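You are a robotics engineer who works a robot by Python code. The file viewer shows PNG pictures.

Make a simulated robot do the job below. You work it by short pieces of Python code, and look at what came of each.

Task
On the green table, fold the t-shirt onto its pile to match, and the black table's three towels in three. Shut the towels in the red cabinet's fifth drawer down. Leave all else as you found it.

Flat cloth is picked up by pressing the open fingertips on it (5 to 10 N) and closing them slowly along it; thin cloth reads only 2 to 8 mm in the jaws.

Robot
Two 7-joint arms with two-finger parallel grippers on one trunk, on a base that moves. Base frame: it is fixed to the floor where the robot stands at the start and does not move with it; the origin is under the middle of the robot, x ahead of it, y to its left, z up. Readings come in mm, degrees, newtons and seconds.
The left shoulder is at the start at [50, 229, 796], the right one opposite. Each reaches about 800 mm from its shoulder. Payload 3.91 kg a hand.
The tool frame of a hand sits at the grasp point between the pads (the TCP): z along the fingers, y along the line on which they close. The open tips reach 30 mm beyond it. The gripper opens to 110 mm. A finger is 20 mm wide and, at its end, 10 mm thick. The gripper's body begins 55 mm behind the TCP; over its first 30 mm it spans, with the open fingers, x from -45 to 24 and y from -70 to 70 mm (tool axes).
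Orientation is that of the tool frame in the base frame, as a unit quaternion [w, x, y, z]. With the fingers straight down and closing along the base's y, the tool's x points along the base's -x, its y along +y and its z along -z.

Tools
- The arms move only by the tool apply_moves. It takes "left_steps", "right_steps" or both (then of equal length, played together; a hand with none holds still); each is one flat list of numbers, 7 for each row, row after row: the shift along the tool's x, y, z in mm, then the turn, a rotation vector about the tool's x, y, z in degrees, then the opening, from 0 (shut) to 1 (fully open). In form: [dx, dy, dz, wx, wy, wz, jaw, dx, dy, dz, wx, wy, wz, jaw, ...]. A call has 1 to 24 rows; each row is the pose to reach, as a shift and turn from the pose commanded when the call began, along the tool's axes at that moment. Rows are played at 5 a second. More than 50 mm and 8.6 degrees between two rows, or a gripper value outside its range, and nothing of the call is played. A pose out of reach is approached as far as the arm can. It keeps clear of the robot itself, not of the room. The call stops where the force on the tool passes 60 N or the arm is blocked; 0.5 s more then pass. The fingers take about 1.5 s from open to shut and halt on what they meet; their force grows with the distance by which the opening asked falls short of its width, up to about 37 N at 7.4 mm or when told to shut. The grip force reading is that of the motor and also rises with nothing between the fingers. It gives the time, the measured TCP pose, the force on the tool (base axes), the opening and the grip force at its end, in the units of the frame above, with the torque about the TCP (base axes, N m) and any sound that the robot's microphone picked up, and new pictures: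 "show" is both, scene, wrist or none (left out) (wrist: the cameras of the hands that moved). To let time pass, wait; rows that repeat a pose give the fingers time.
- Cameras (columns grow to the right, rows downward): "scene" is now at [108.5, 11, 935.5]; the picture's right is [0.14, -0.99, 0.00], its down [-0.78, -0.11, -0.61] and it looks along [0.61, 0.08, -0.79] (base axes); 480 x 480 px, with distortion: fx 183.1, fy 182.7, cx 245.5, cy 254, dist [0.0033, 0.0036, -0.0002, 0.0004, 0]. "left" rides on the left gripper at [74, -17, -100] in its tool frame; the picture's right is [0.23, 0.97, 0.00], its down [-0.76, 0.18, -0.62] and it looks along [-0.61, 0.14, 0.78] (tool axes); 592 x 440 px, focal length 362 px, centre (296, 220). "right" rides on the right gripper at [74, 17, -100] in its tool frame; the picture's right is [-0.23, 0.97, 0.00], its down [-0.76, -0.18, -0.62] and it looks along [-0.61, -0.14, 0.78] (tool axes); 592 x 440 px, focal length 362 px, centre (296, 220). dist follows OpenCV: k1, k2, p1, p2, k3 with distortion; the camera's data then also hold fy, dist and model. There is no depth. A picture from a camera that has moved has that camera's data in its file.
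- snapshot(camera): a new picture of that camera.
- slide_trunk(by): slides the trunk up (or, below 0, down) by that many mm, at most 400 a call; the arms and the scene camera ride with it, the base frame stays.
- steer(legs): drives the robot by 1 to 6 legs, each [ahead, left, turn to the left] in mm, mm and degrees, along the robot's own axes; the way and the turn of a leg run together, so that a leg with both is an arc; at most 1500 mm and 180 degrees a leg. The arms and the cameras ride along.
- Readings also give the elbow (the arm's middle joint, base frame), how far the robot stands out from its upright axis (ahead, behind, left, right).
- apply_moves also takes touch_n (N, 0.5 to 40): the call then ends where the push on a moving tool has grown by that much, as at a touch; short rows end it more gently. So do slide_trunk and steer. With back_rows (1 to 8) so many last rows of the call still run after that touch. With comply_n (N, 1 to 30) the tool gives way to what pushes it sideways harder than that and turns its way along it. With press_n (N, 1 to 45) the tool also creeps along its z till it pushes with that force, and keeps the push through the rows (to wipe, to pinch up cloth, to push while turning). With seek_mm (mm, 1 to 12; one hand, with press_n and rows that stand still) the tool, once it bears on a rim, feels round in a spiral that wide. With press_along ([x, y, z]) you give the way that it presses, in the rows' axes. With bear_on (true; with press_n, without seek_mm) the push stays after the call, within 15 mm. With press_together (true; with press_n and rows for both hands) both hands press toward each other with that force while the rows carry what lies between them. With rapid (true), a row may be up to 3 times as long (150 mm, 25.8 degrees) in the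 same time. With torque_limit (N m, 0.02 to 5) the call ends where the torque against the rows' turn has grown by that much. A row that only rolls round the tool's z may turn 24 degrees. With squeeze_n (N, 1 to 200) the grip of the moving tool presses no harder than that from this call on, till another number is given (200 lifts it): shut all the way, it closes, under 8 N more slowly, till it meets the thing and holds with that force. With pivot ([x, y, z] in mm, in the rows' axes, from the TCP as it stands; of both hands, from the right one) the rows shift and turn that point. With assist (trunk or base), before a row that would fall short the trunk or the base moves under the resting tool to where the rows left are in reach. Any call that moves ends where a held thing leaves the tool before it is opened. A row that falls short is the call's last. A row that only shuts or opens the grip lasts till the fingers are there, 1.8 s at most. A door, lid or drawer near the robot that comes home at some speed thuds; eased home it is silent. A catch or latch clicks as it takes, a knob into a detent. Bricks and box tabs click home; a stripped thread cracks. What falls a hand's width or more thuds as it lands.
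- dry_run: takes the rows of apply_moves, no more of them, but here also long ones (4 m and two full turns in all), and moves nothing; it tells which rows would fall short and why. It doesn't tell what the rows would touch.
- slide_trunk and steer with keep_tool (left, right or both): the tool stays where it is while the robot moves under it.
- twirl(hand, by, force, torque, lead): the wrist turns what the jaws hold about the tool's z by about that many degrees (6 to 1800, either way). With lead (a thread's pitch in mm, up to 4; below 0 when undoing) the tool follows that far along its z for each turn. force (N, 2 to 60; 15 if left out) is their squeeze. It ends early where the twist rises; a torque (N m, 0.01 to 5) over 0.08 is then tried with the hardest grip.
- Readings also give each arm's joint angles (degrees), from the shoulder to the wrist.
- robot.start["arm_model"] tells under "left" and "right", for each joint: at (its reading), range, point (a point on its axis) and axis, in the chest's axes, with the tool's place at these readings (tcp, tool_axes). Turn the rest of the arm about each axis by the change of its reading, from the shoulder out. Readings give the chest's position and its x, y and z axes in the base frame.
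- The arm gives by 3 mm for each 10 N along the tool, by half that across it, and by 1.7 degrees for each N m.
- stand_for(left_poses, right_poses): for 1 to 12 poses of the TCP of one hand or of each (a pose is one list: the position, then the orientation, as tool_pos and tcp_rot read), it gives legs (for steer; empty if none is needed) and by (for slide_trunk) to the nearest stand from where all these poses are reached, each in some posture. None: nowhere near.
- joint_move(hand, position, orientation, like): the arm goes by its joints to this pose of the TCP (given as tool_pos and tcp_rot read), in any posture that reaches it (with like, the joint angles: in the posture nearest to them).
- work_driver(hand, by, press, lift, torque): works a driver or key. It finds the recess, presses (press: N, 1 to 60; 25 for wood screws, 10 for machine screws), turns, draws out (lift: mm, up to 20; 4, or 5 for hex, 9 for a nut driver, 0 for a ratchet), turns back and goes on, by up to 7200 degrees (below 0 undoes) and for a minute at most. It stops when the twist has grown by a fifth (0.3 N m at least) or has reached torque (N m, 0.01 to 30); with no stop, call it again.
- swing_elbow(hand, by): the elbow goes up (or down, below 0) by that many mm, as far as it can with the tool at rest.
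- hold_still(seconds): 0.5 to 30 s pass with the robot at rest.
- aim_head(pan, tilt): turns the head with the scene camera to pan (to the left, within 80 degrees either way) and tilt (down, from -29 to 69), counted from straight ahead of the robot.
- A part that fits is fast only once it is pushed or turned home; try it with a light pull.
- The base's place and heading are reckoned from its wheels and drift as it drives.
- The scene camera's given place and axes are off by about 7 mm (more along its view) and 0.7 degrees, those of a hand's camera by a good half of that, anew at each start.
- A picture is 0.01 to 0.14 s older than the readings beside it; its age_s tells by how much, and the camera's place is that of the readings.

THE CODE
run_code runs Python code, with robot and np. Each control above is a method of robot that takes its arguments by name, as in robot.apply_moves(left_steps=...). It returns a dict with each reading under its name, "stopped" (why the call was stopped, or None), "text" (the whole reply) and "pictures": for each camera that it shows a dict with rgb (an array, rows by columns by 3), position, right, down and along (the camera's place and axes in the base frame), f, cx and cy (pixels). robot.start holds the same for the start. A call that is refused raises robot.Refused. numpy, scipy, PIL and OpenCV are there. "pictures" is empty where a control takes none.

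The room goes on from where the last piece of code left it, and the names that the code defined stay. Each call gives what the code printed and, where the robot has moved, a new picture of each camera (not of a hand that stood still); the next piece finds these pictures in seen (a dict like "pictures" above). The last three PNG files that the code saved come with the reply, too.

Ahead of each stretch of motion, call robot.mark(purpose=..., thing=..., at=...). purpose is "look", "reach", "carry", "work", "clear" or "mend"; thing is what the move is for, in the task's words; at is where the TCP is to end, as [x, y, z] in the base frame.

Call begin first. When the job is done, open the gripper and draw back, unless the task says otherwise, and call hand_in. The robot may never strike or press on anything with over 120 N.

Request:
begin()

```text
The code runs in /workdir/runs/start0.
clock: 0.0
left_tool_pos: [340.4, 235.9, 659.5]
left_tcp_rot: [-0.003, 0.001, 1.0, 0.002]
left_force: [0.0, 0.0, 0.0]
left_moment: [0.0, 0.0, 0.0]
left_finger_gap: 109.8
left_grasp_force: 0.1
left_joint angles: [93.0, 64.0, -81.8, 129.5, 98.2, -97.9, 66.1]
left_elbow: [204.3, 499.1, 807.0]
right_tool_pos: [340.5, -97.8, 652.4]
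right_tcp_rot: [-0.001, 0.003, 1.0, -0.002]
right_force: [0.0, 0.0, 0.0]
right_moment: [0.0, 0.0, 0.0]
right_finger_gap: 109.8
right_grasp_force: 0.0
right_joint angles: [91.6, 35.8, -82.2, 123.8, 96.0, -96.8, 88.8]
right_elbow: [312.9, -394.1, 806.0]
trunk travel left (down, up): [-16.0, 487.0]
robot x, y, heading: [-6.0, 4.0, -0.1]
stands out: [390.0, 300.0, 560.0, 450.0]
chest position: [-0.0, 0.2, 796.5]
chest axes: [[1.0, 0.0, 0.0], [0.0, 1.0, 0.0], [0.0, 0.0, 1.0]]
head pan, tilt: [7.9, 52.2]
at 0 s; pictures: scene, right, left
```

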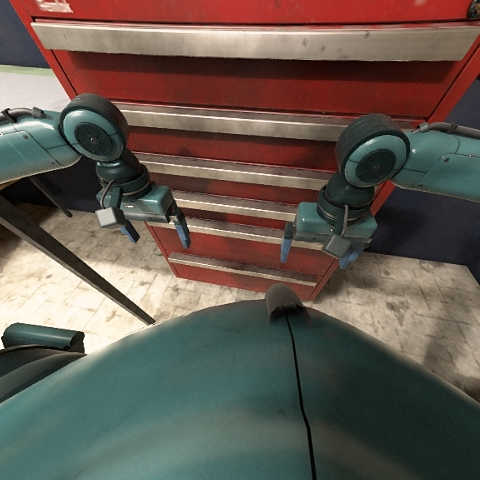

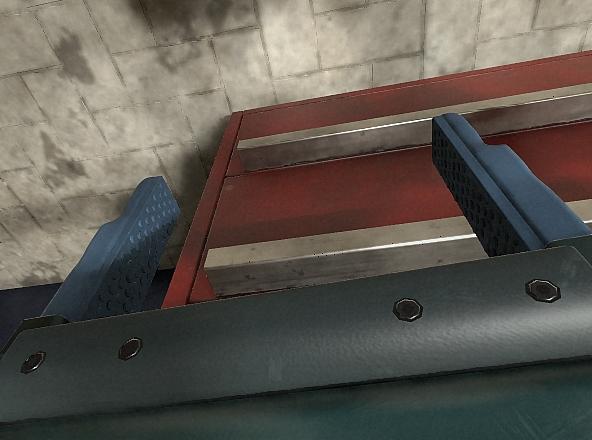

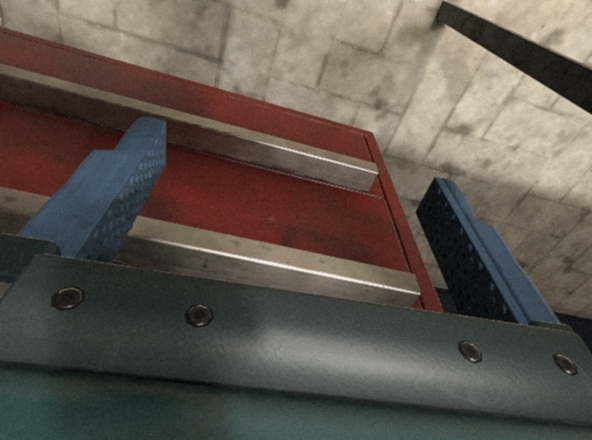

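```python
import json, os
from PIL import Image
print(robot.start.keys())
print(robot.start['arm_model'])
print({k:(v if k!='rgb' else v.shape) for k,v in robot.start['pictures']['scene'].items()})
P={}
def save(p,name,scale=2):
    im=Image.fromarray(p['rgb']); im=im.resize((int(im.width*scale),int(im.height*scale)),Image.LANCZOS); im.save(name+'.png'); P[name]=p
P['s0']=robot.start['pictures']['scene']
robot.mark(purpose='look',thing='the room: tables and cabinet',at=[340,236,660])
r=robot.aim_head(pan=70,tilt=20); save(r['pictures']['scene'],'h1')
r=robot.aim_head(pan=0,tilt=10); save(r['pictures']['scene'],'h2')
r=robot.aim_head(pan=-70,tilt=20); save(r['pictures']['scene'],'h3')
print(r['text'])
```

```text
dict_keys(['stopped', 'text', 'clock', 'left_tool_pos', 'left_tcp_rot', 'left_force', 'left_moment', 'left_finger_gap', 'left_grasp_force', 'left_joint angles', 'left_elbow', 'right_tool_pos', 'right_tcp_rot', 'right_force', 'right_moment', 'right_finger_gap', 'right_grasp_force', 'right_joint angles', 'right_elbow', 'trunk travel left (down, up)', 'robot x, y, heading', 'stands out', 'chest position', 'chest axes', 'head pan, tilt', 'pictures', 'arm_model'])
{'left': {'at': [93.02, 63.96, -81.8, 129.5, 98.25, -97.89, 66.11], 'range': [[-66.0, 170.0], [-23.0, 147.0], [-147.0, 147.0], [2.0, 144.0], [-164.0, 164.0], [-115.0, 115.0], [-172.0, 172.0]], 'point': [[50.0, 164.6, 0.0], [50.0, 229.0, 0.0], [90.8, 312.6, 2.2], [203.5, 498.8, 11.0], [259.9, 420.1, 26.3], [341.6, 235.1, 53.1], [341.3, 235.3, -1.9]], 'axis': [[0.0, -1.0, 0.0], [-0.0527, 0.0, 0.9986], [-0.4384, -0.8985, -0.0231], [0.1801, -0.0626, -0.9817], [-0.4005, 0.9068, -0.1313], [-0.915, -0.4035, 0.004], [0.0061, -0.004, 1.0]], 'slides': [False, False, False, False, False, False, False], 'tcp': [340.5,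 235.9, -136.9], 'tool_axes': [[-1.0, 0.0016, 0.0061], [0.0016, 1.0, 0.004], [-0.0061, 0.004, -1.0]]}, 'right': {'at': [91.56, 35.77, -82.18, 123.81, 96.04, -96.77, 88.79], 'range': [[-66.0, 170.0], [-23.0, 147.0], [-147.0, 147.0], [2.0, 144.0], [-164.0, 164.0], [-115.0, 115.0], [-172.0, 172.0]], 'point': [[50.0, -164.6, 0.0], [50.0, -229.0, 0.0], [125.4, -283.4, 2.1], [312.9, -394.1, 9.9], [335.4, -299.6, 22.9], [340.8, -97.0, 46.1], [340.7, -97.2, -8.9]], 'axis': [[0.0, -1.0, 0.0], [0.0272, 0.0, -0.9996], [0.8111, -0.5845, 0.022], [-0.1064, -0.1104, 0.9882], [0.0266, 0.9931, 0.1139], [0.9996, -0.0266, -0.0017], [-0.0018, -0.004, -1.0]], 'slides': [False, False, False, False, False, False, False], 'tcp': [340.5, -97.7, -143.9], 'tool_axes': [[-1.0, 0.0054, 0.0018], [0.0054, 1.0, -0.004], [-0.0018, -0.004, -1.0]]}}
{'position': array([108.5,  11. , 935.5]), 'right': array([ 0.1371, -0.9906,  0.    ]), 'down': array([-0.7828, -0.1083, -0.6127]), 'along': array([ 0.607 ,  0.084 , -0.7903]), 'f': 183.1, 'cx': 245.5, 'cy': 254.0, 'fy': 182.7, 'dist': array([ 0.0033,  0.0036, -0.0002,  0.0004,  0.    ]), 'model': 'radial', 'age_s': 0.035, 'rgb': (480, 480, 3)}
clock: 5.3
left_tool_pos: [340.4, 235.9, 659.5]
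left_tcp_rot: [-0.003, 0.001, 1.0, 0.002]
left_force: [0.0, 0.0, -0.3]
left_moment: [0.0, 0.0, 0.0]
left_finger_gap: 109.8
left_grasp_force: 0.0
left_joint angles: [93.0, 64.0, -81.8, 129.5, 98.2, -97.9, 66.1]
left_elbow: [204.3, 499.1, 807.0]
right_tool_pos: [340.5, -97.8, 652.4]
right_tcp_rot: [-0.001, 0.003, 1.0, -0.002]
right_force: [0.0, -0.1, 0.1]
right_moment: [0.01, 0.0, 0.0]
right_finger_gap: 109.8
right_grasp_force: 0.1
right_joint angles: [91.6, 35.8, -82.2, 123.8, 96.0, -96.8, 88.8]
right_elbow: [312.9, -394.1, 806.0]
trunk travel left (down, up): [-16.0, 487.0]
robot x, y, heading: [-6.0, 4.0, -0.1]
stands out: [390.0, 300.0, 560.0, 450.0]
chest position: [-0.0, 0.2, 796.5]
chest axes: [[1.0, 0.0, 0.0], [0.0, 1.0, 0.0], [0.0, 0.0, 1.0]]
head pan, tilt: [-69.9, 20.0]
at 5 s; pictures: scene, h1.png, h2.png, h3.png
```

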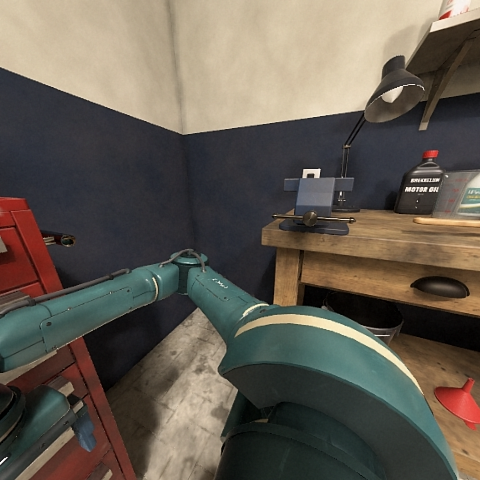

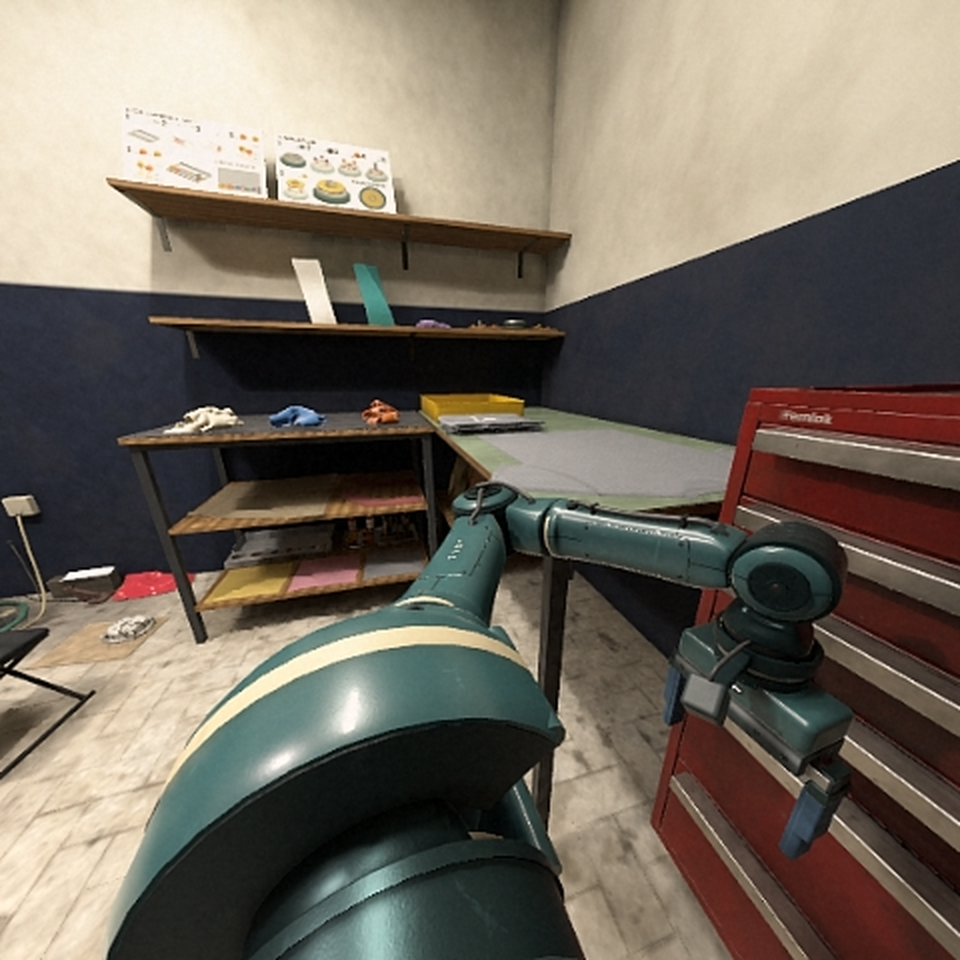

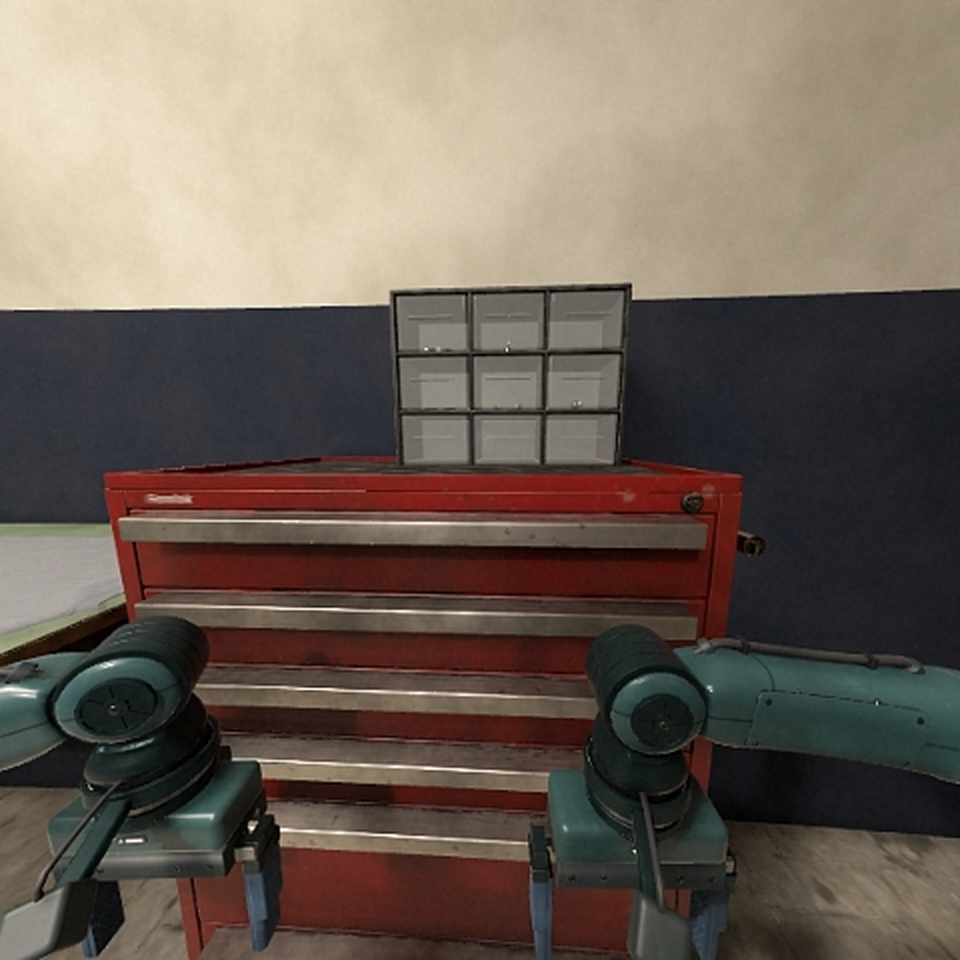

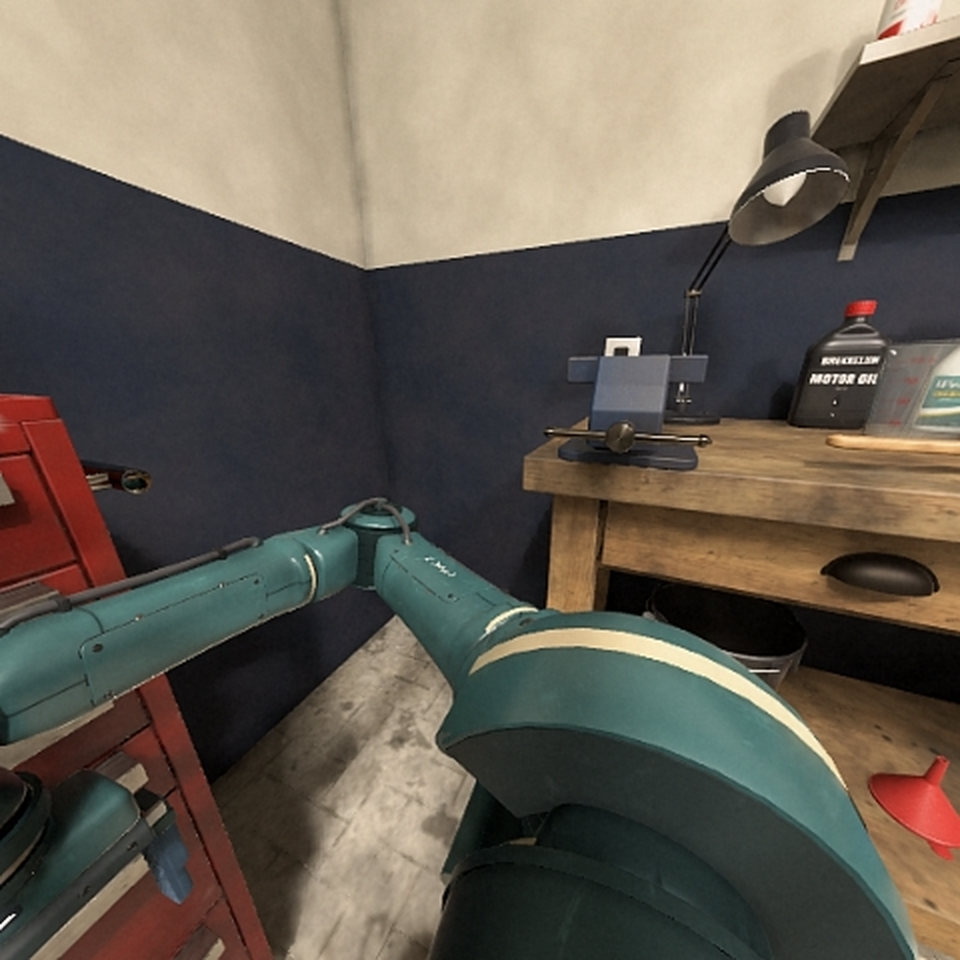

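```python
import cv2
from scipy.spatial.transform import Rotation as Rot
np.set_printoptions(precision=1,suppress=True,linewidth=150)
def ray(p,u,v):
    f=p['f']; fy=p.get('fy',f)
    K=np.array([[f,0,p['cx']],[0,fy,p['cy']],[0,0,1.]])
    d=np.array(p.get('dist',np.zeros(5)),float)
    n=cv2.undistortPoints(np.array([[[u,v]]],float),K,d)[0,0]
    w=n[0]*np.array(p['right'])+n[1]*np.array(p['down'])+np.array(p['along'])
    return np.array(p['position'],float),w/np.linalg.norm(w)
def onz(p,u,v,z):
    o,w=ray(p,u,v); return o+w*(z-o[2])/w[2]
def onplane(p,u,v,n,c):
    o,w=ray(p,u,v); n=np.array(n,float); return o+w*(c-o@n)/(w@n)
def proj(p,X):
    X=np.atleast_2d(np.array(X,float))-np.array(p['position'])
    C=np.stack([X@np.array(p['right']),X@np.array(p['down']),X@np.array(p['along'])],1)
    f=p['f']; fy=p.get('fy',f)
    x=C[:,0]/C[:,2]; y=C[:,1]/C[:,2]
    d=np.array(p.get('dist',np.zeros(5)),float)
    r2=x*x+y*y; k=1+d[0]*r2+d[1]*r2*r2+d[4]*r2**3
    xd=x*k+2*d[2]*x*y+d[3]*(r2+2*x*x); yd=y*k+d[2]*(r2+2*y*y)+2*d[3]*x*y
    out=np.stack([f*xd+p['cx'],fy*yd+p['cy']],1)
    out[C[:,2]<=1]=-9999
    return out
def tri(obs):
    A=np.zeros((3,3));b=np.zeros(3);R=[]
    for p,u,v in obs:
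        o,w=ray(p,u,v); M=np.eye(3)-np.outer(w,w); A+=M; b+=M@o; R.append((o,M))
    X=np.linalg.solve(A,b)
    return X,[round(float(np.linalg.norm(M@(X-o))),1) for o,M in R]
def h(name,u,v,s=2): return (P[name],(u+.5)/s-.5,(v+.5)/s-.5)
for nm,uv in [('cab top left',(106,474)),('cab top right',(742,475))]:
    print(nm, ray(*h('h2',*uv)))
print('cab bottom left',onz(P['s0'],177,277,60), 'cab bottom right', onz(P['s0'],314,301,60))
print('green leg foot',onz(P['s0'],155,322,0), onz(P['s0'],70,216,0))
print('black leg', onz(*h('h1',200,640),0))
print(tri([h('h2',106,474),h('h1',752,389)]))
print(tri([h('h2',742,475),h('h3',50,396)]))
```

```text
cab top left (array([ 130.3,   -0. , 1005.2]), array([ 0.7,  0.7, -0.1]))
cab top right (array([ 130.3,   -0. , 1005.2]), array([ 0.8, -0.6, -0.1]))
cab bottom left [569.9 456.   60. ] cab bottom right [ 530.7 -279.    60. ]
green leg foot [336.6 500.7   0. ] [1007.8 1492.2    0. ]
black leg [-616.1 1607.     0. ]
(array([585.1, 474.7, 968.8]), [0.9, 0.9])
(array([ 537.8, -277.9,  970.1]), [0.8, 0.8])
at 5 s; pictures: none, as the robot has not moved
```

```python
robot.mark(purpose='look',thing='green table and black table',at=[340,236,1060])
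r=robot.slide_trunk(by=400); print(r['text'])
r=robot.aim_head(pan=65,tilt=30); save(r['pictures']['scene'],'h4')
print({k:v for k,v in P['h4'].items() if k!='rgb'})
```

```text
clock: 10.5
left_tool_pos: [340.1, 235.5, 1059.2]
left_tcp_rot: [-0.003, 0.001, 1.0, 0.002]
left_force: [0.0, 0.2, -0.2]
left_moment: [-0.02, -0.01, 0.0]
left_finger_gap: 109.8
left_grasp_force: 0.0
left_joint angles: [93.4, 64.0, -82.4, 129.6, 98.3, -97.6, 66.1]
left_elbow: [202.9, 498.8, 1208.9]
right_tool_pos: [340.4, -97.7, 1052.2]
right_tcp_rot: [-0.001, 0.003, 1.0, -0.002]
right_force: [0.1, -0.1, -0.1]
right_moment: [0.01, 0.02, 0.0]
right_finger_gap: 109.8
right_grasp_force: 0.1
right_joint angles: [91.4, 35.8, -82.2, 123.8, 95.9, -96.8, 88.8]
right_elbow: [313.0, -394.2, 1206.2]
trunk travel left (down, up): [-416.0, 87.0]
robot x, y, heading: [-6.0, 4.0, -0.1]
stands out: [390.0, 300.0, 560.0, 450.0]
chest position: [-0.0, 0.1, 1197.1]
chest axes: [[1.0, 0.0, 0.0], [0.0, 1.0, 0.0], [0.0, 0.0, 1.0]]
head pan, tilt: [-69.9, 20.0]
{'position': array([  70.6,   88.4, 1370.6]), 'right': array([ 0.9, -0.4,  0. ]), 'down': array([-0.2, -0.5, -0.9]), 'along': array([ 0.4,  0.8, -0.5]), 'f': 183.1, 'cx': 245.5, 'cy': 254.0, 'fy': 182.7, 'dist': array([ 0.,  0., -0.,  0.,  0.]), 'model': 'radial', 'age_s': 0.031}
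at 13 s; pictures: scene, right, left, h4.png
```

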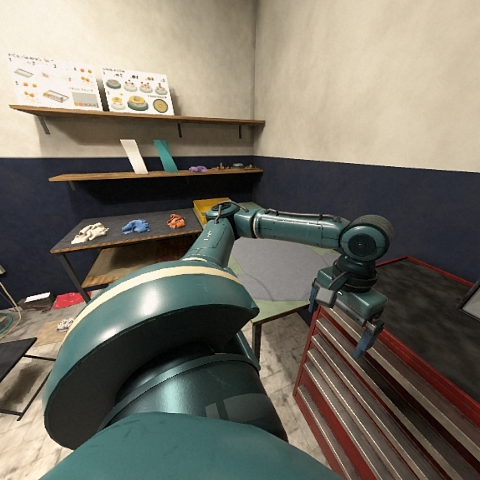

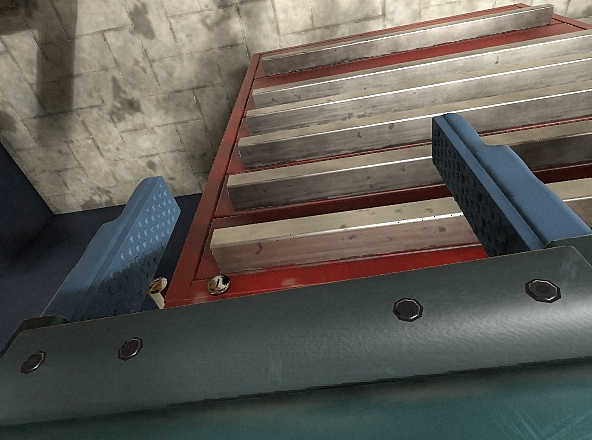

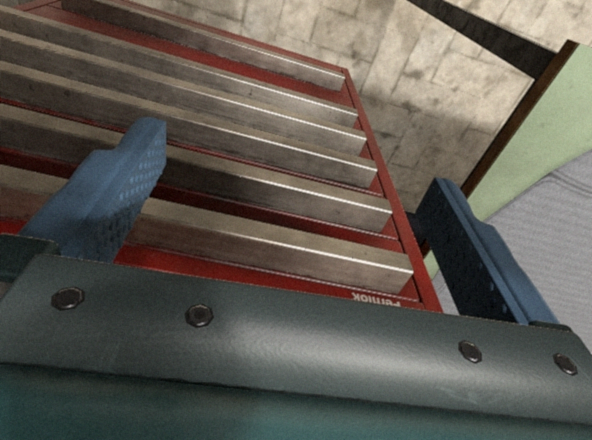

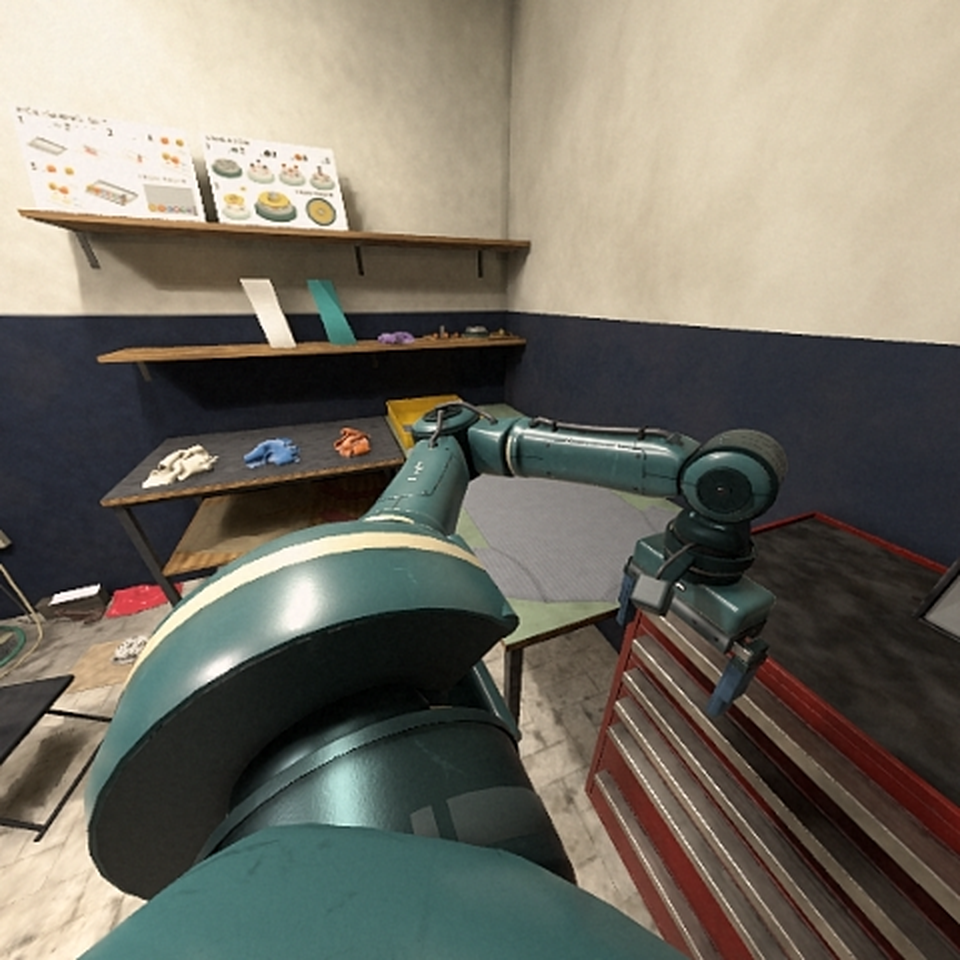

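```python
P['l1']=seen['left'];P['r1']=seen['right']
print('black table corner', tri([h('h1',118,438),h('h4',101,502)]))
print('white towel', tri([h('h1',205,418),h('h4',182,466)]))
print('orange towel', tri([h('h1',381,411),h('h4',352,442)]))
print('green corner', tri([h('l1',581,45,1),h('h4',502,645)]))
print('stool corner', tri([h('h1',48,630),h('h4',73,677)]))
print('stool foot', onz(*h('h1',92,692),0), onz(*h('h4',38,838),0), onz(*h('h4',108,720),0))
print('shelf corner', tri([h('h1',150,319),h('h4',98,357)]))
print('shelf corner2', tri([h('h1',108,180),h('h4',20,211)]))
print('wall corner', tri([h('h1',546,312),h('h4',505,312)]))
print('yellow', tri([h('h1',421,395),h('h4',387,401)]))
for uv in [(1,687),(1,760),(73,677)]: print(onz(*h('h4',*uv),460))
print('wbench', onz(*h('h3',524,458),900))
print('black table', [onz(*h('h4',*uv),840) for uv in [(101,502),(167,438),(385,415),(403,457)]])
```

```text
black table corner (array([-614.5, 1531.4,  807.9]), [0.7, 0.7])
white towel (array([-418.4, 1648.4,  849.2]), [3.3, 3.3])
orange towel (array([ 161.4, 1634.6,  857.2]), [0.1, 0.1])
green corner (array([284.4, 496.2, 806. ]), [5.4, 5.4])
stool corner (array([-838.1, 1364. ,  291.7]), [0.0, 0.0])
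stool foot [-855.4 1428.8   -0. ] [-923.3 1064.6    0. ] [-883.9 1416.8    0. ]
shelf corner (array([-603.7, 1959.1, 1181.7]), [2.0, 2.0])
shelf corner2 (array([-595. , 1932.5, 1578.8]), [0.7, 0.7])
wall corner (array([1072.7, 2049.2, 1304.5]), [6.2, 6.2])
yellow (array([ 404.6, 2125.6,  891.4]), [0.8, 0.8])
[-851.  1208.2  460. ]
[-739.   959.4  460. ]
[-696.3 1165.1  460. ]
wbench [ 169.1 -488.9  900. ]
black table [array([-574.7, 1449.3,  840. ]), array([-554.2, 2074.2,  840. ]), array([ 372.1, 2045.9,  840. ]), array([ 320.9, 1426.9,  840. ])]
at 13 s; pictures: none, as the robot has not moved
```

```python
robot.mark(purpose='reach',thing='t-shirt on the green table',at=[300,1170,1060])
r=robot.aim_head(pan=10,tilt=45)
r=robot.steer(legs=[[-90,200,-3.5],[0,750,0]]); print(r['text']); save(r['pictures']['scene'],'g1')
```

```text
clock: 23.5
left_tool_pos: [321.7, 1153.0, 1059.2]
left_tcp_rot: [-0.003, 0.037, 0.999, 0.002]
left_force: [-0.1, 0.1, -0.2]
left_moment: [-0.01, -0.03, 0.0]
left_finger_gap: 109.8
left_grasp_force: 0.0
left_joint angles: [93.4, 64.0, -82.3, 129.5, 98.3, -97.7, 66.1]
left_elbow: [203.9, 1425.2, 1208.2]
right_tool_pos: [298.0, 820.6, 1052.9]
right_tcp_rot: [-0.001, 0.038, 0.999, -0.003]
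right_force: [0.3, 0.3, 0.0]
right_moment: [-0.02, 0.05, 0.01]
right_finger_gap: 109.8
right_grasp_force: 0.1
right_joint angles: [91.5, 35.7, -82.1, 123.8, 96.0, -96.9, 88.8]
right_elbow: [250.1, 526.1, 1206.1]
trunk travel left (down, up): [-417.0, 86.0]
robot x, y, heading: [-38.6, 942.6, -4.1]
stands out: [390.0, 300.0, 560.0, 450.0]
chest position: [-34.8, 942.5, 1196.6]
chest axes: [[0.9975, -0.0711, 0.0], [0.0711, 0.9975, -0.0009], [0.0001, 0.0009, 1.0]]
head pan, tilt: [9.9, 45.1]
at 24 s; pictures: scene, right, left, g1.png
```

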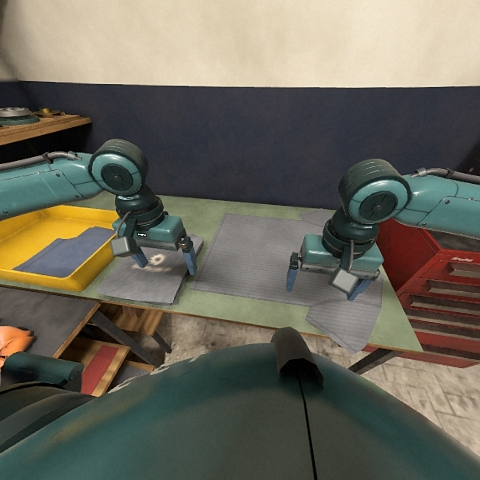

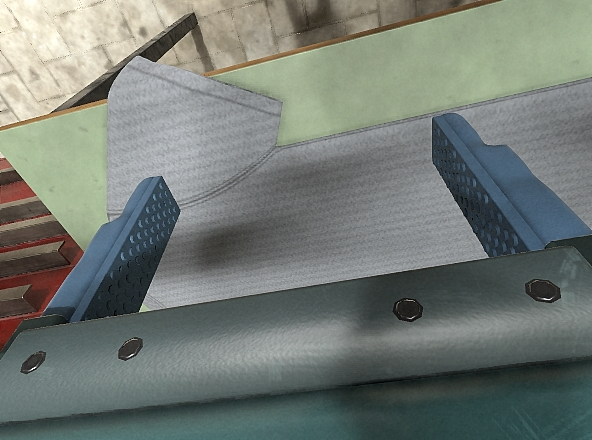

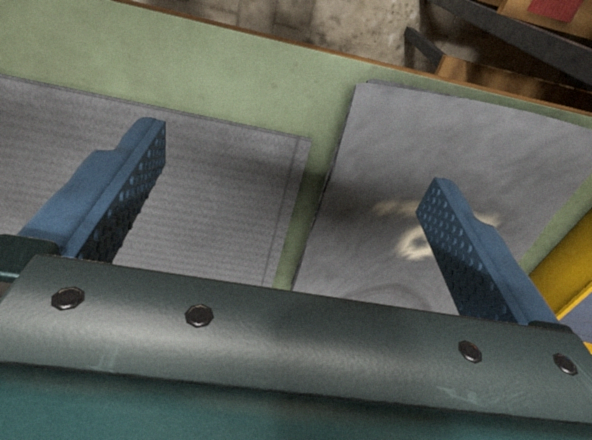

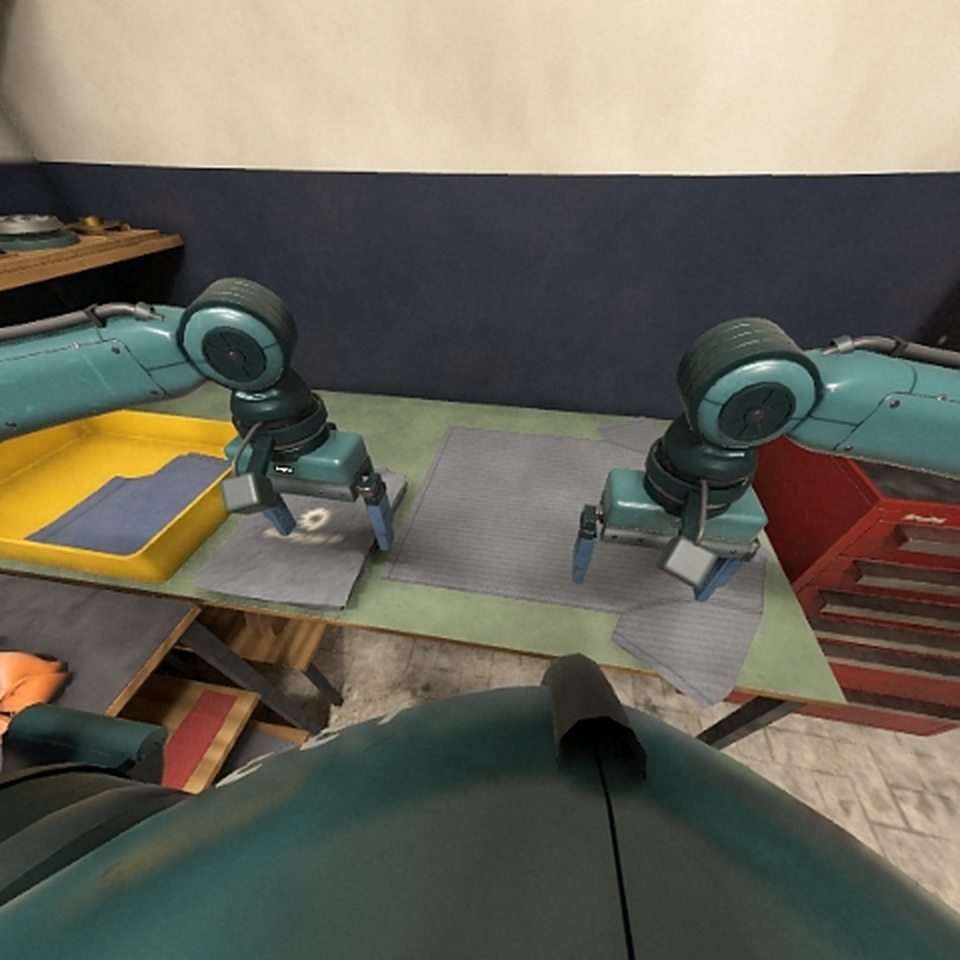

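```python
from PIL import ImageDraw
P['l2']=seen['left'];P['r2']=seen['right'];P['g1b']=seen['scene']
def ortho(p,z,x0,x1,y0,y1,s=1.0,name=None,grid=50,gain=1.0):
    # picture: up = +x, left = +y
    H=int((x1-x0)*s);W=int((y1-y0)*s)
    xs=x1-(np.arange(H)+.5)/s; ys=y1-(np.arange(W)+.5)/s
    X,Y=np.meshgrid(xs,ys,indexing='ij')
    uv=proj(p,np.stack([X.ravel(),Y.ravel(),np.full(X.size,z)],1)).reshape(H,W,2).astype(np.float32)
    im=cv2.remap(p['rgb'],uv[...,0],uv[...,1],cv2.INTER_CUBIC)
    im=np.clip(im.astype(float)*gain,0,255).astype(np.uint8)
    if name is None: return im
    I=Image.fromarray(im);d=ImageDraw.Draw(I,'RGBA')
    if grid:
        for x in np.arange(np.ceil(x0/grid)*grid,x1,grid):
            d.line([(0,(x1-x)*s),(W,(x1-x)*s)],fill=(255,255,0,70 if x%100 else 120)); d.text((2,(x1-x)*s-11),str(int(x)),fill=(255,255,0,255))
        for y in np.arange(np.ceil(y0/grid)*grid,y1,grid):
            d.line([((y1-y)*s,0),((y1-y)*s,H)],fill=(255,255,0,70 if y%100 else 120)); d.text(((y1-y)*s+2,2),str(int(y)),fill=(255,255,0,255))
    I.save(name+'.png'); return im
ortho(P['g1'],807,200,1150,400,1800,0.9,'o1',100)
ortho(P['l2'],807,250,850,950,1700,1.4,'o2',100,1.3)
ortho(P['r2'],807,200,850,400,1150,1.4,'o3',100)
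print('sleeve corner',tri([h('g1',612,638),h('r2',283,102,1)]))
print('hem corner',tri([h('g1',384,577),h('l2',311,137,1)]))
print('pile corner',tri([h('g1',343,607),h('l2',357,84,1)]))
print('sleeve tip',tri([h('g1',706,707),h('r2',138,56,1)]))
print('logo',tri([h('g1',314,518),h('l2',416,243,1)]))
```

```text
sleeve corner (array([331.8, 800.7, 848.4]), [3.5, 3.5])
hem corner (array([ 420.3, 1179.6,  802.7]), [10.4, 10.4])
pile corner (array([ 341.1, 1206.8,  843.6]), [4.7, 4.7])
sleeve tip (array([262.6, 689.7, 827.6]), [1.0, 1.0])
logo (array([ 490.7, 1310.8,  869.3]), [5.5, 5.5])
at 24 s; pictures: o1.png, o2.png, o3.png
```

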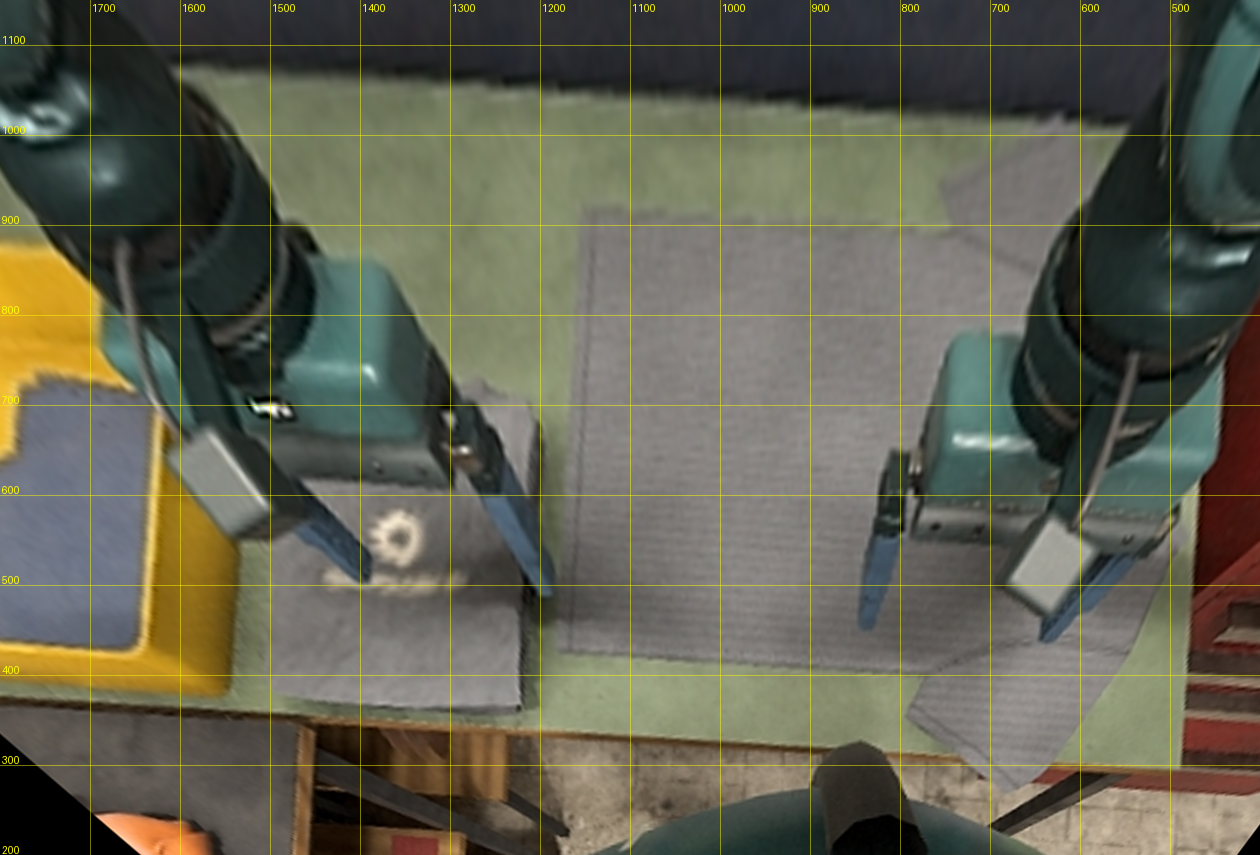

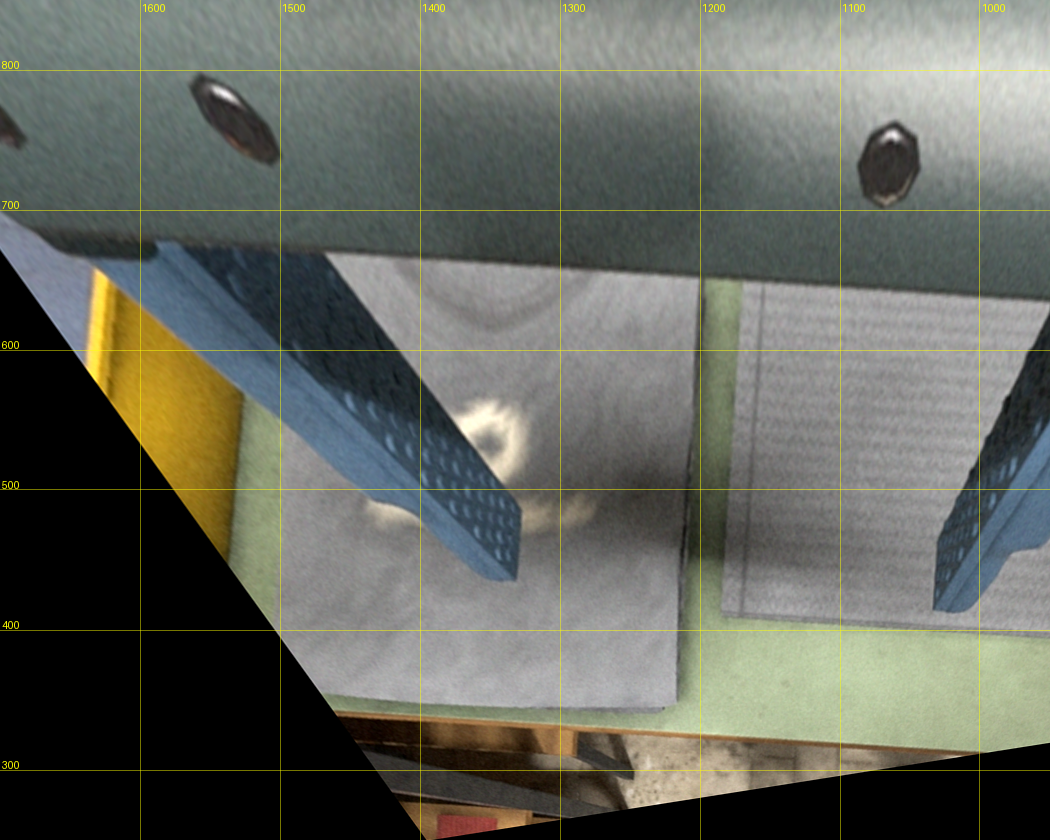

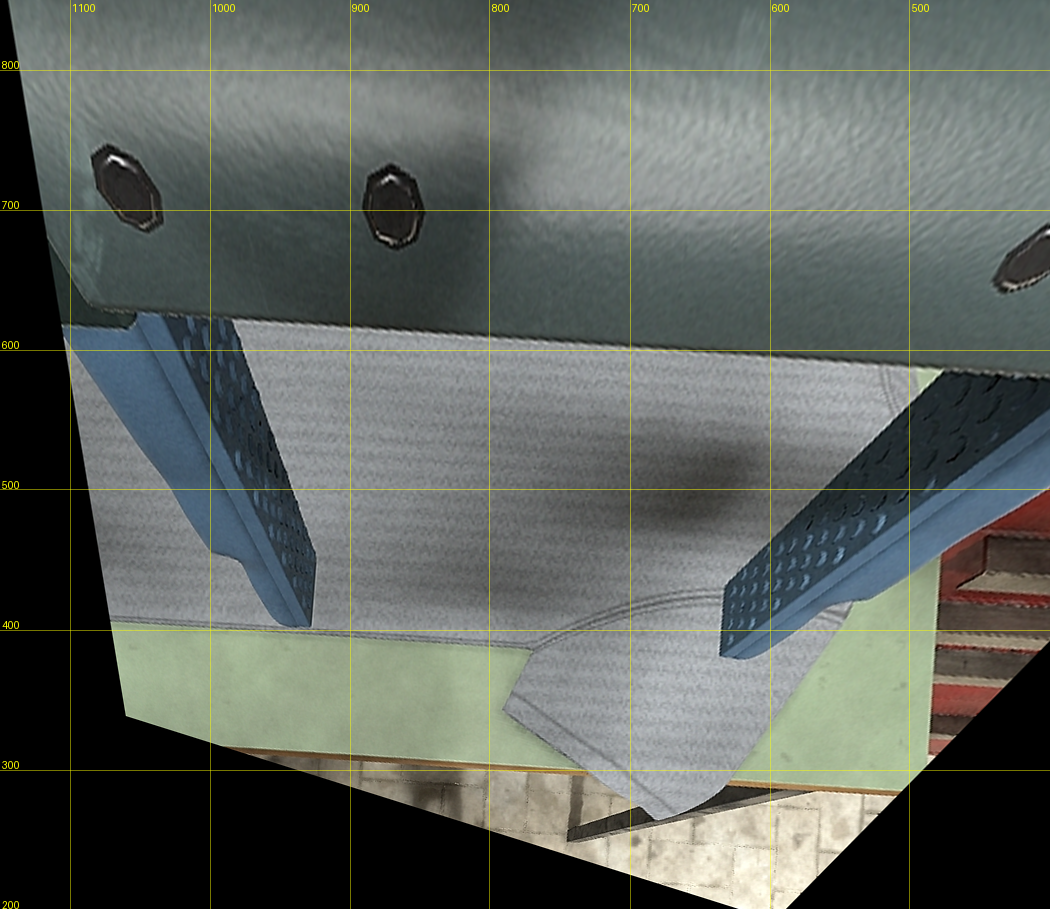

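```python
ortho(P['h4'],812,200,1100,400,1300,1.0,'o1',100,1.2)
def crop(p,box,s,name,gain=1.0):
    im=Image.fromarray(np.clip(p['rgb'].astype(float)*gain,0,255).astype(np.uint8)).crop(box); im=im.resize((int(im.width*s),int(im.height*s)),Image.BICUBIC); im.save(name+'.png')
crop(P['h1'],(195,185,385,265),6,'c1',1.2)
crop(P['g1'],(80,205,230,325),7,'c2',1.2)
def Rdown(yaw=0,tilt=0):
    # tool down; yaw about base z (0: camera towards -x); tilt: fingers lean towards the yaw direction
    R0=np.array([[-1,0,0],[0,1,0],[0,0,-1.]])
    return Rot.from_euler('z',yaw,degrees=True).as_matrix()@Rot.from_euler('y',-tilt,degrees=True).as_matrix()@R0
def q_of(R):
    x,y,z,w=Rot.from_matrix(R).as_quat(); return [w,x,y,z]
def R_of(q): return Rot.from_quat([q[1],q[2],q[3],q[0]]).as_matrix()
for X,t in [(600,0),(700,0),(800,0),(880,0),(880,30),(980,30)]:
    s=robot.stand_for(left_poses=[[X+25,1140,845]+q_of(Rdown(-3.5,t))],right_poses=[[X,680,845]+q_of(Rdown(-3.5,t))])
    print(X,t,s if s is None else s.get('text'))
```

```text
600 0 legs: [[150.0, 0.0, 0.0]]
by: 0.0
700 0 legs: [[225.0, 0.0, 0.0]]
by: -100.0
800 0 legs: [[225.0, 0.0, 0.0]]
by: -100.0
880 0 legs: None
by: None
880 30 legs: [[225.0, 0.0, 0.0]]
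by: -200.0
980 30 legs: None
by: None
at 24 s; pictures: scene, o1.png, c1.png, c2.png
```

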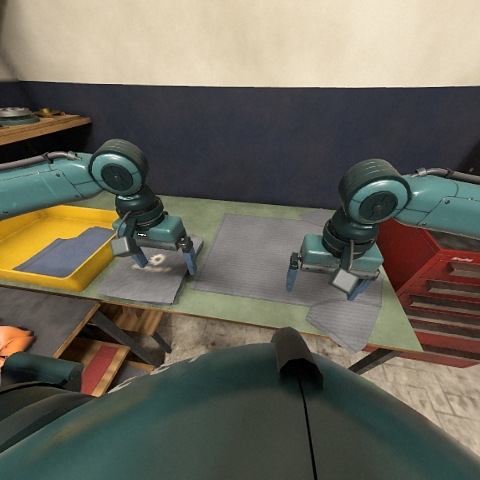

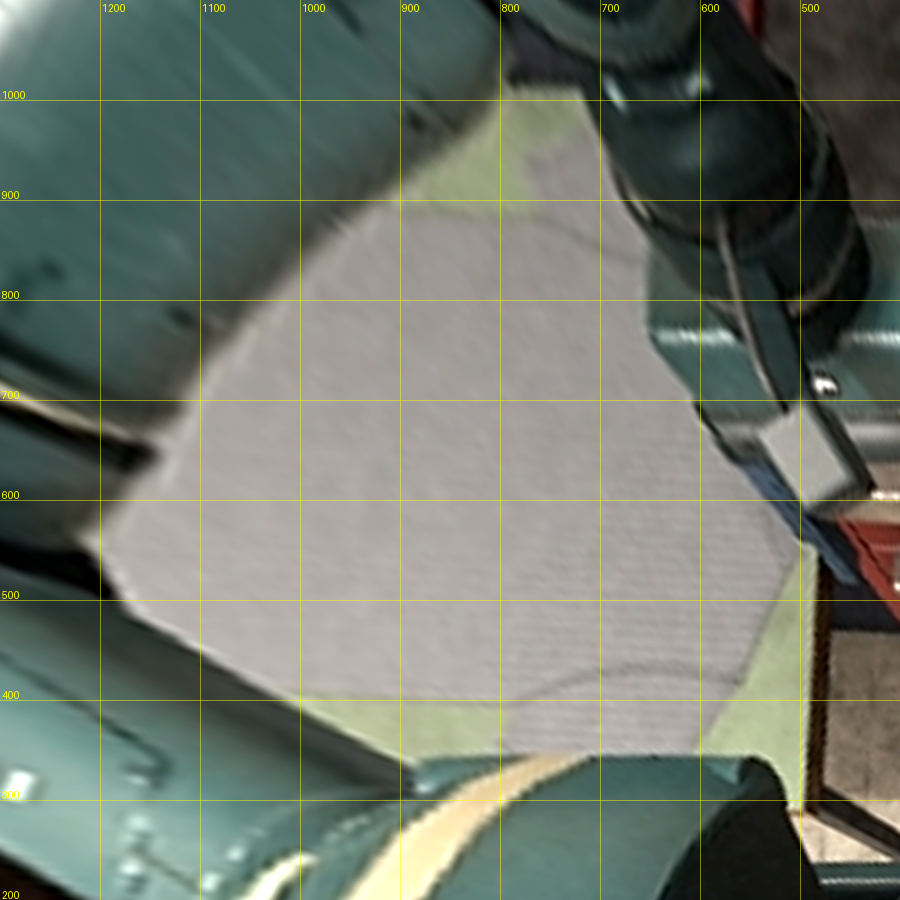

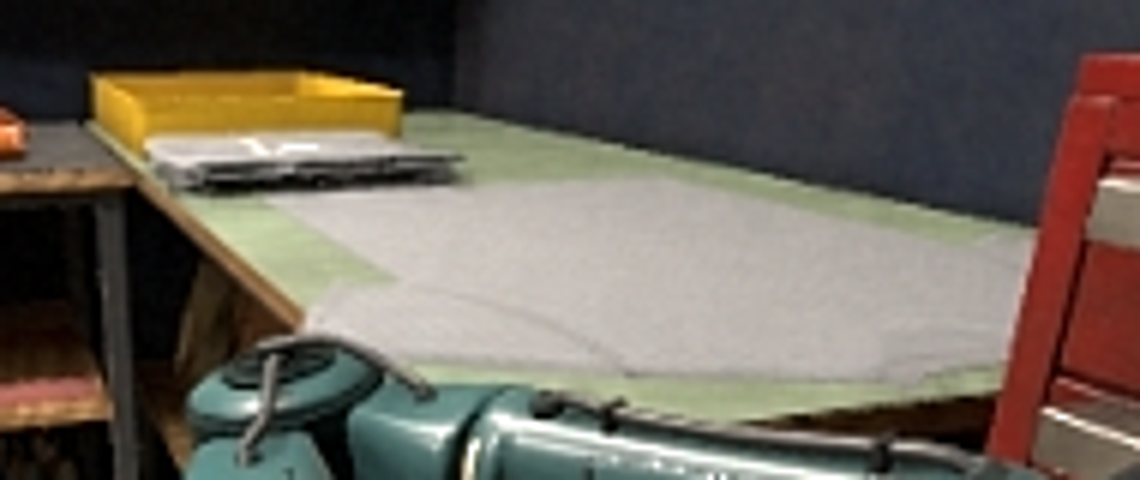

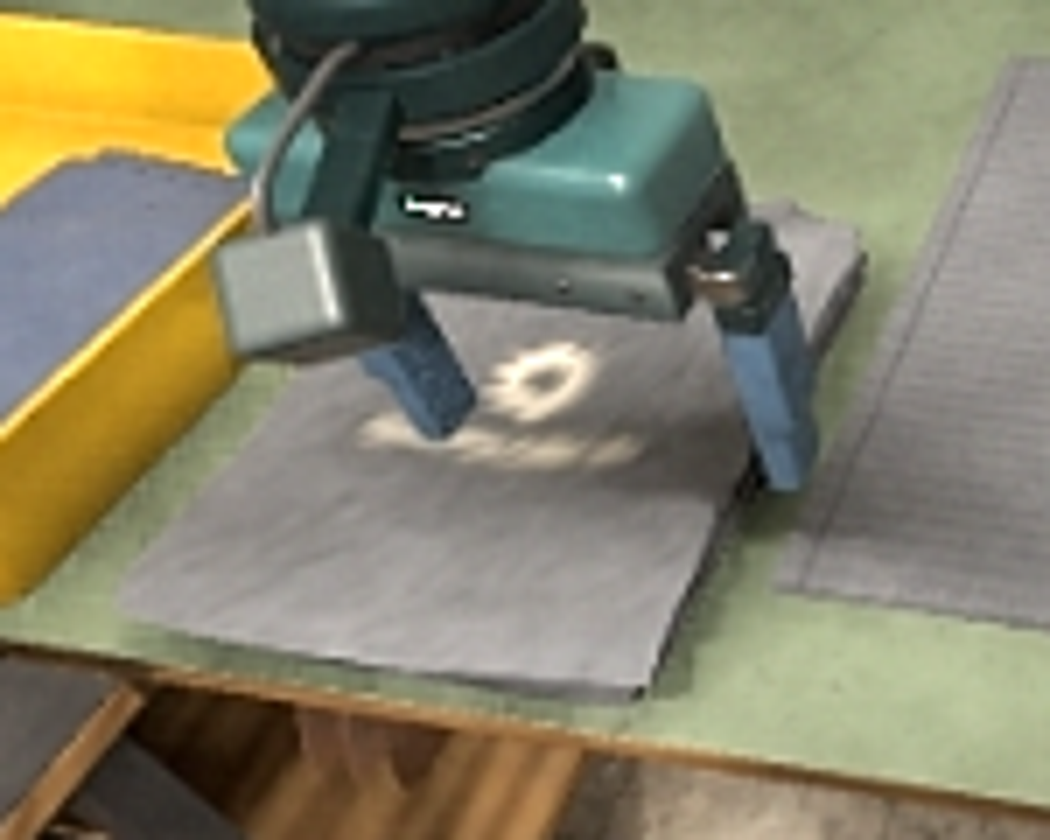

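```python
TH=np.radians(-3.5)
RT=Rot.from_euler('z',TH).as_matrix()
def T2B(X,Y,Z): return RT@np.array([X,Y,Z],float)
def B2T(p): return RT.T@np.array(p,float)
for pos in [[-1200,900,845],[820,1000,845],[850,1000,845],[900,1000,845],[950,1000,845],[0,2000,845],[0,1900,845],[-300,1900,845],[-300,1700,845]]:
    yaw=90 if pos[1]>1600 else -3.5
    s=robot.stand_for(left_poses=[pos+q_of(Rdown(yaw,0))])
    print(pos,s if s is None else s.get('text').replace('\n',' '))
AM=robot.start['arm_model']
def fk(hand,q):
    m=AM[hand]; R=np.eye(3); t=np.zeros(3); pts=[]
    for i in range(7):
        a=np.array(m['axis'][i]); a=a/np.linalg.norm(a); p=np.array(m['point'][i])
        pts.append(R@p+t)
        Ri=Rot.from_rotvec(a*np.radians(q[i]-m['at'][i])).as_matrix()
        t=R@(p-Ri@p)+t; R=R@Ri
    return R@np.array(m['tcp'])+t, R@np.array(m['tool_axes']).T, pts
p,R,pts=fk('left',r['left_joint angles'])
C=np.array(r['chest axes']).T
print(C@p+r['chest position'], r['left_tool_pos'])
print([np.linalg.norm(pts[i]-pts[j]) for i,j in [(1,3),(3,5),(1,5)]], np.linalg.norm(p-pts[5]))
for nm in ['s0','h2','g1']:
    print(nm,P[nm]['position'])
```

```text
[-1200, 900, 845] legs: [[-525.0, -150.0, 0.0], [0.0, 0.0, 60.0]] by: -100.0
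[820, 1000, 845] legs: [[150.0, 0.0, 0.0], [0.0, 0.0, -60.0]] by: -300.0
[850, 1000, 845] legs: [[150.0, 150.0, 0.0], [0.0, 0.0, -90.0]] by: -100.0
[900, 1000, 845] legs: [[150.0, 150.0, 0.0], [0.0, 0.0, -90.0]] by: -100.0
[950, 1000, 845] legs: None by: None
[0, 2000, 845] legs: None by: None
[0, 1900, 845] legs: [[-75.0, 225.0, 0.0]] by: -100.0
[-300, 1900, 845] legs: [[-300.0, 225.0, 0.0]] by: -100.0
[-300, 1700, 845] legs: [[-75.0, 150.0, 0.0]] by: 0.0
[ 321.5 1153.6 1059.2] [321.7, 1153.0, 1059.2]
[np.float64(310.60468960868747), np.float64(300.6355110275923), np.float64(296.4576948486418)] 190.00486836107
s0 [108.5  11.  935.5]
h2 [ 130.3   -0.  1005.2]
g1 [  81.2  949.4 1346.1]
at 24 s; pictures: scene
```

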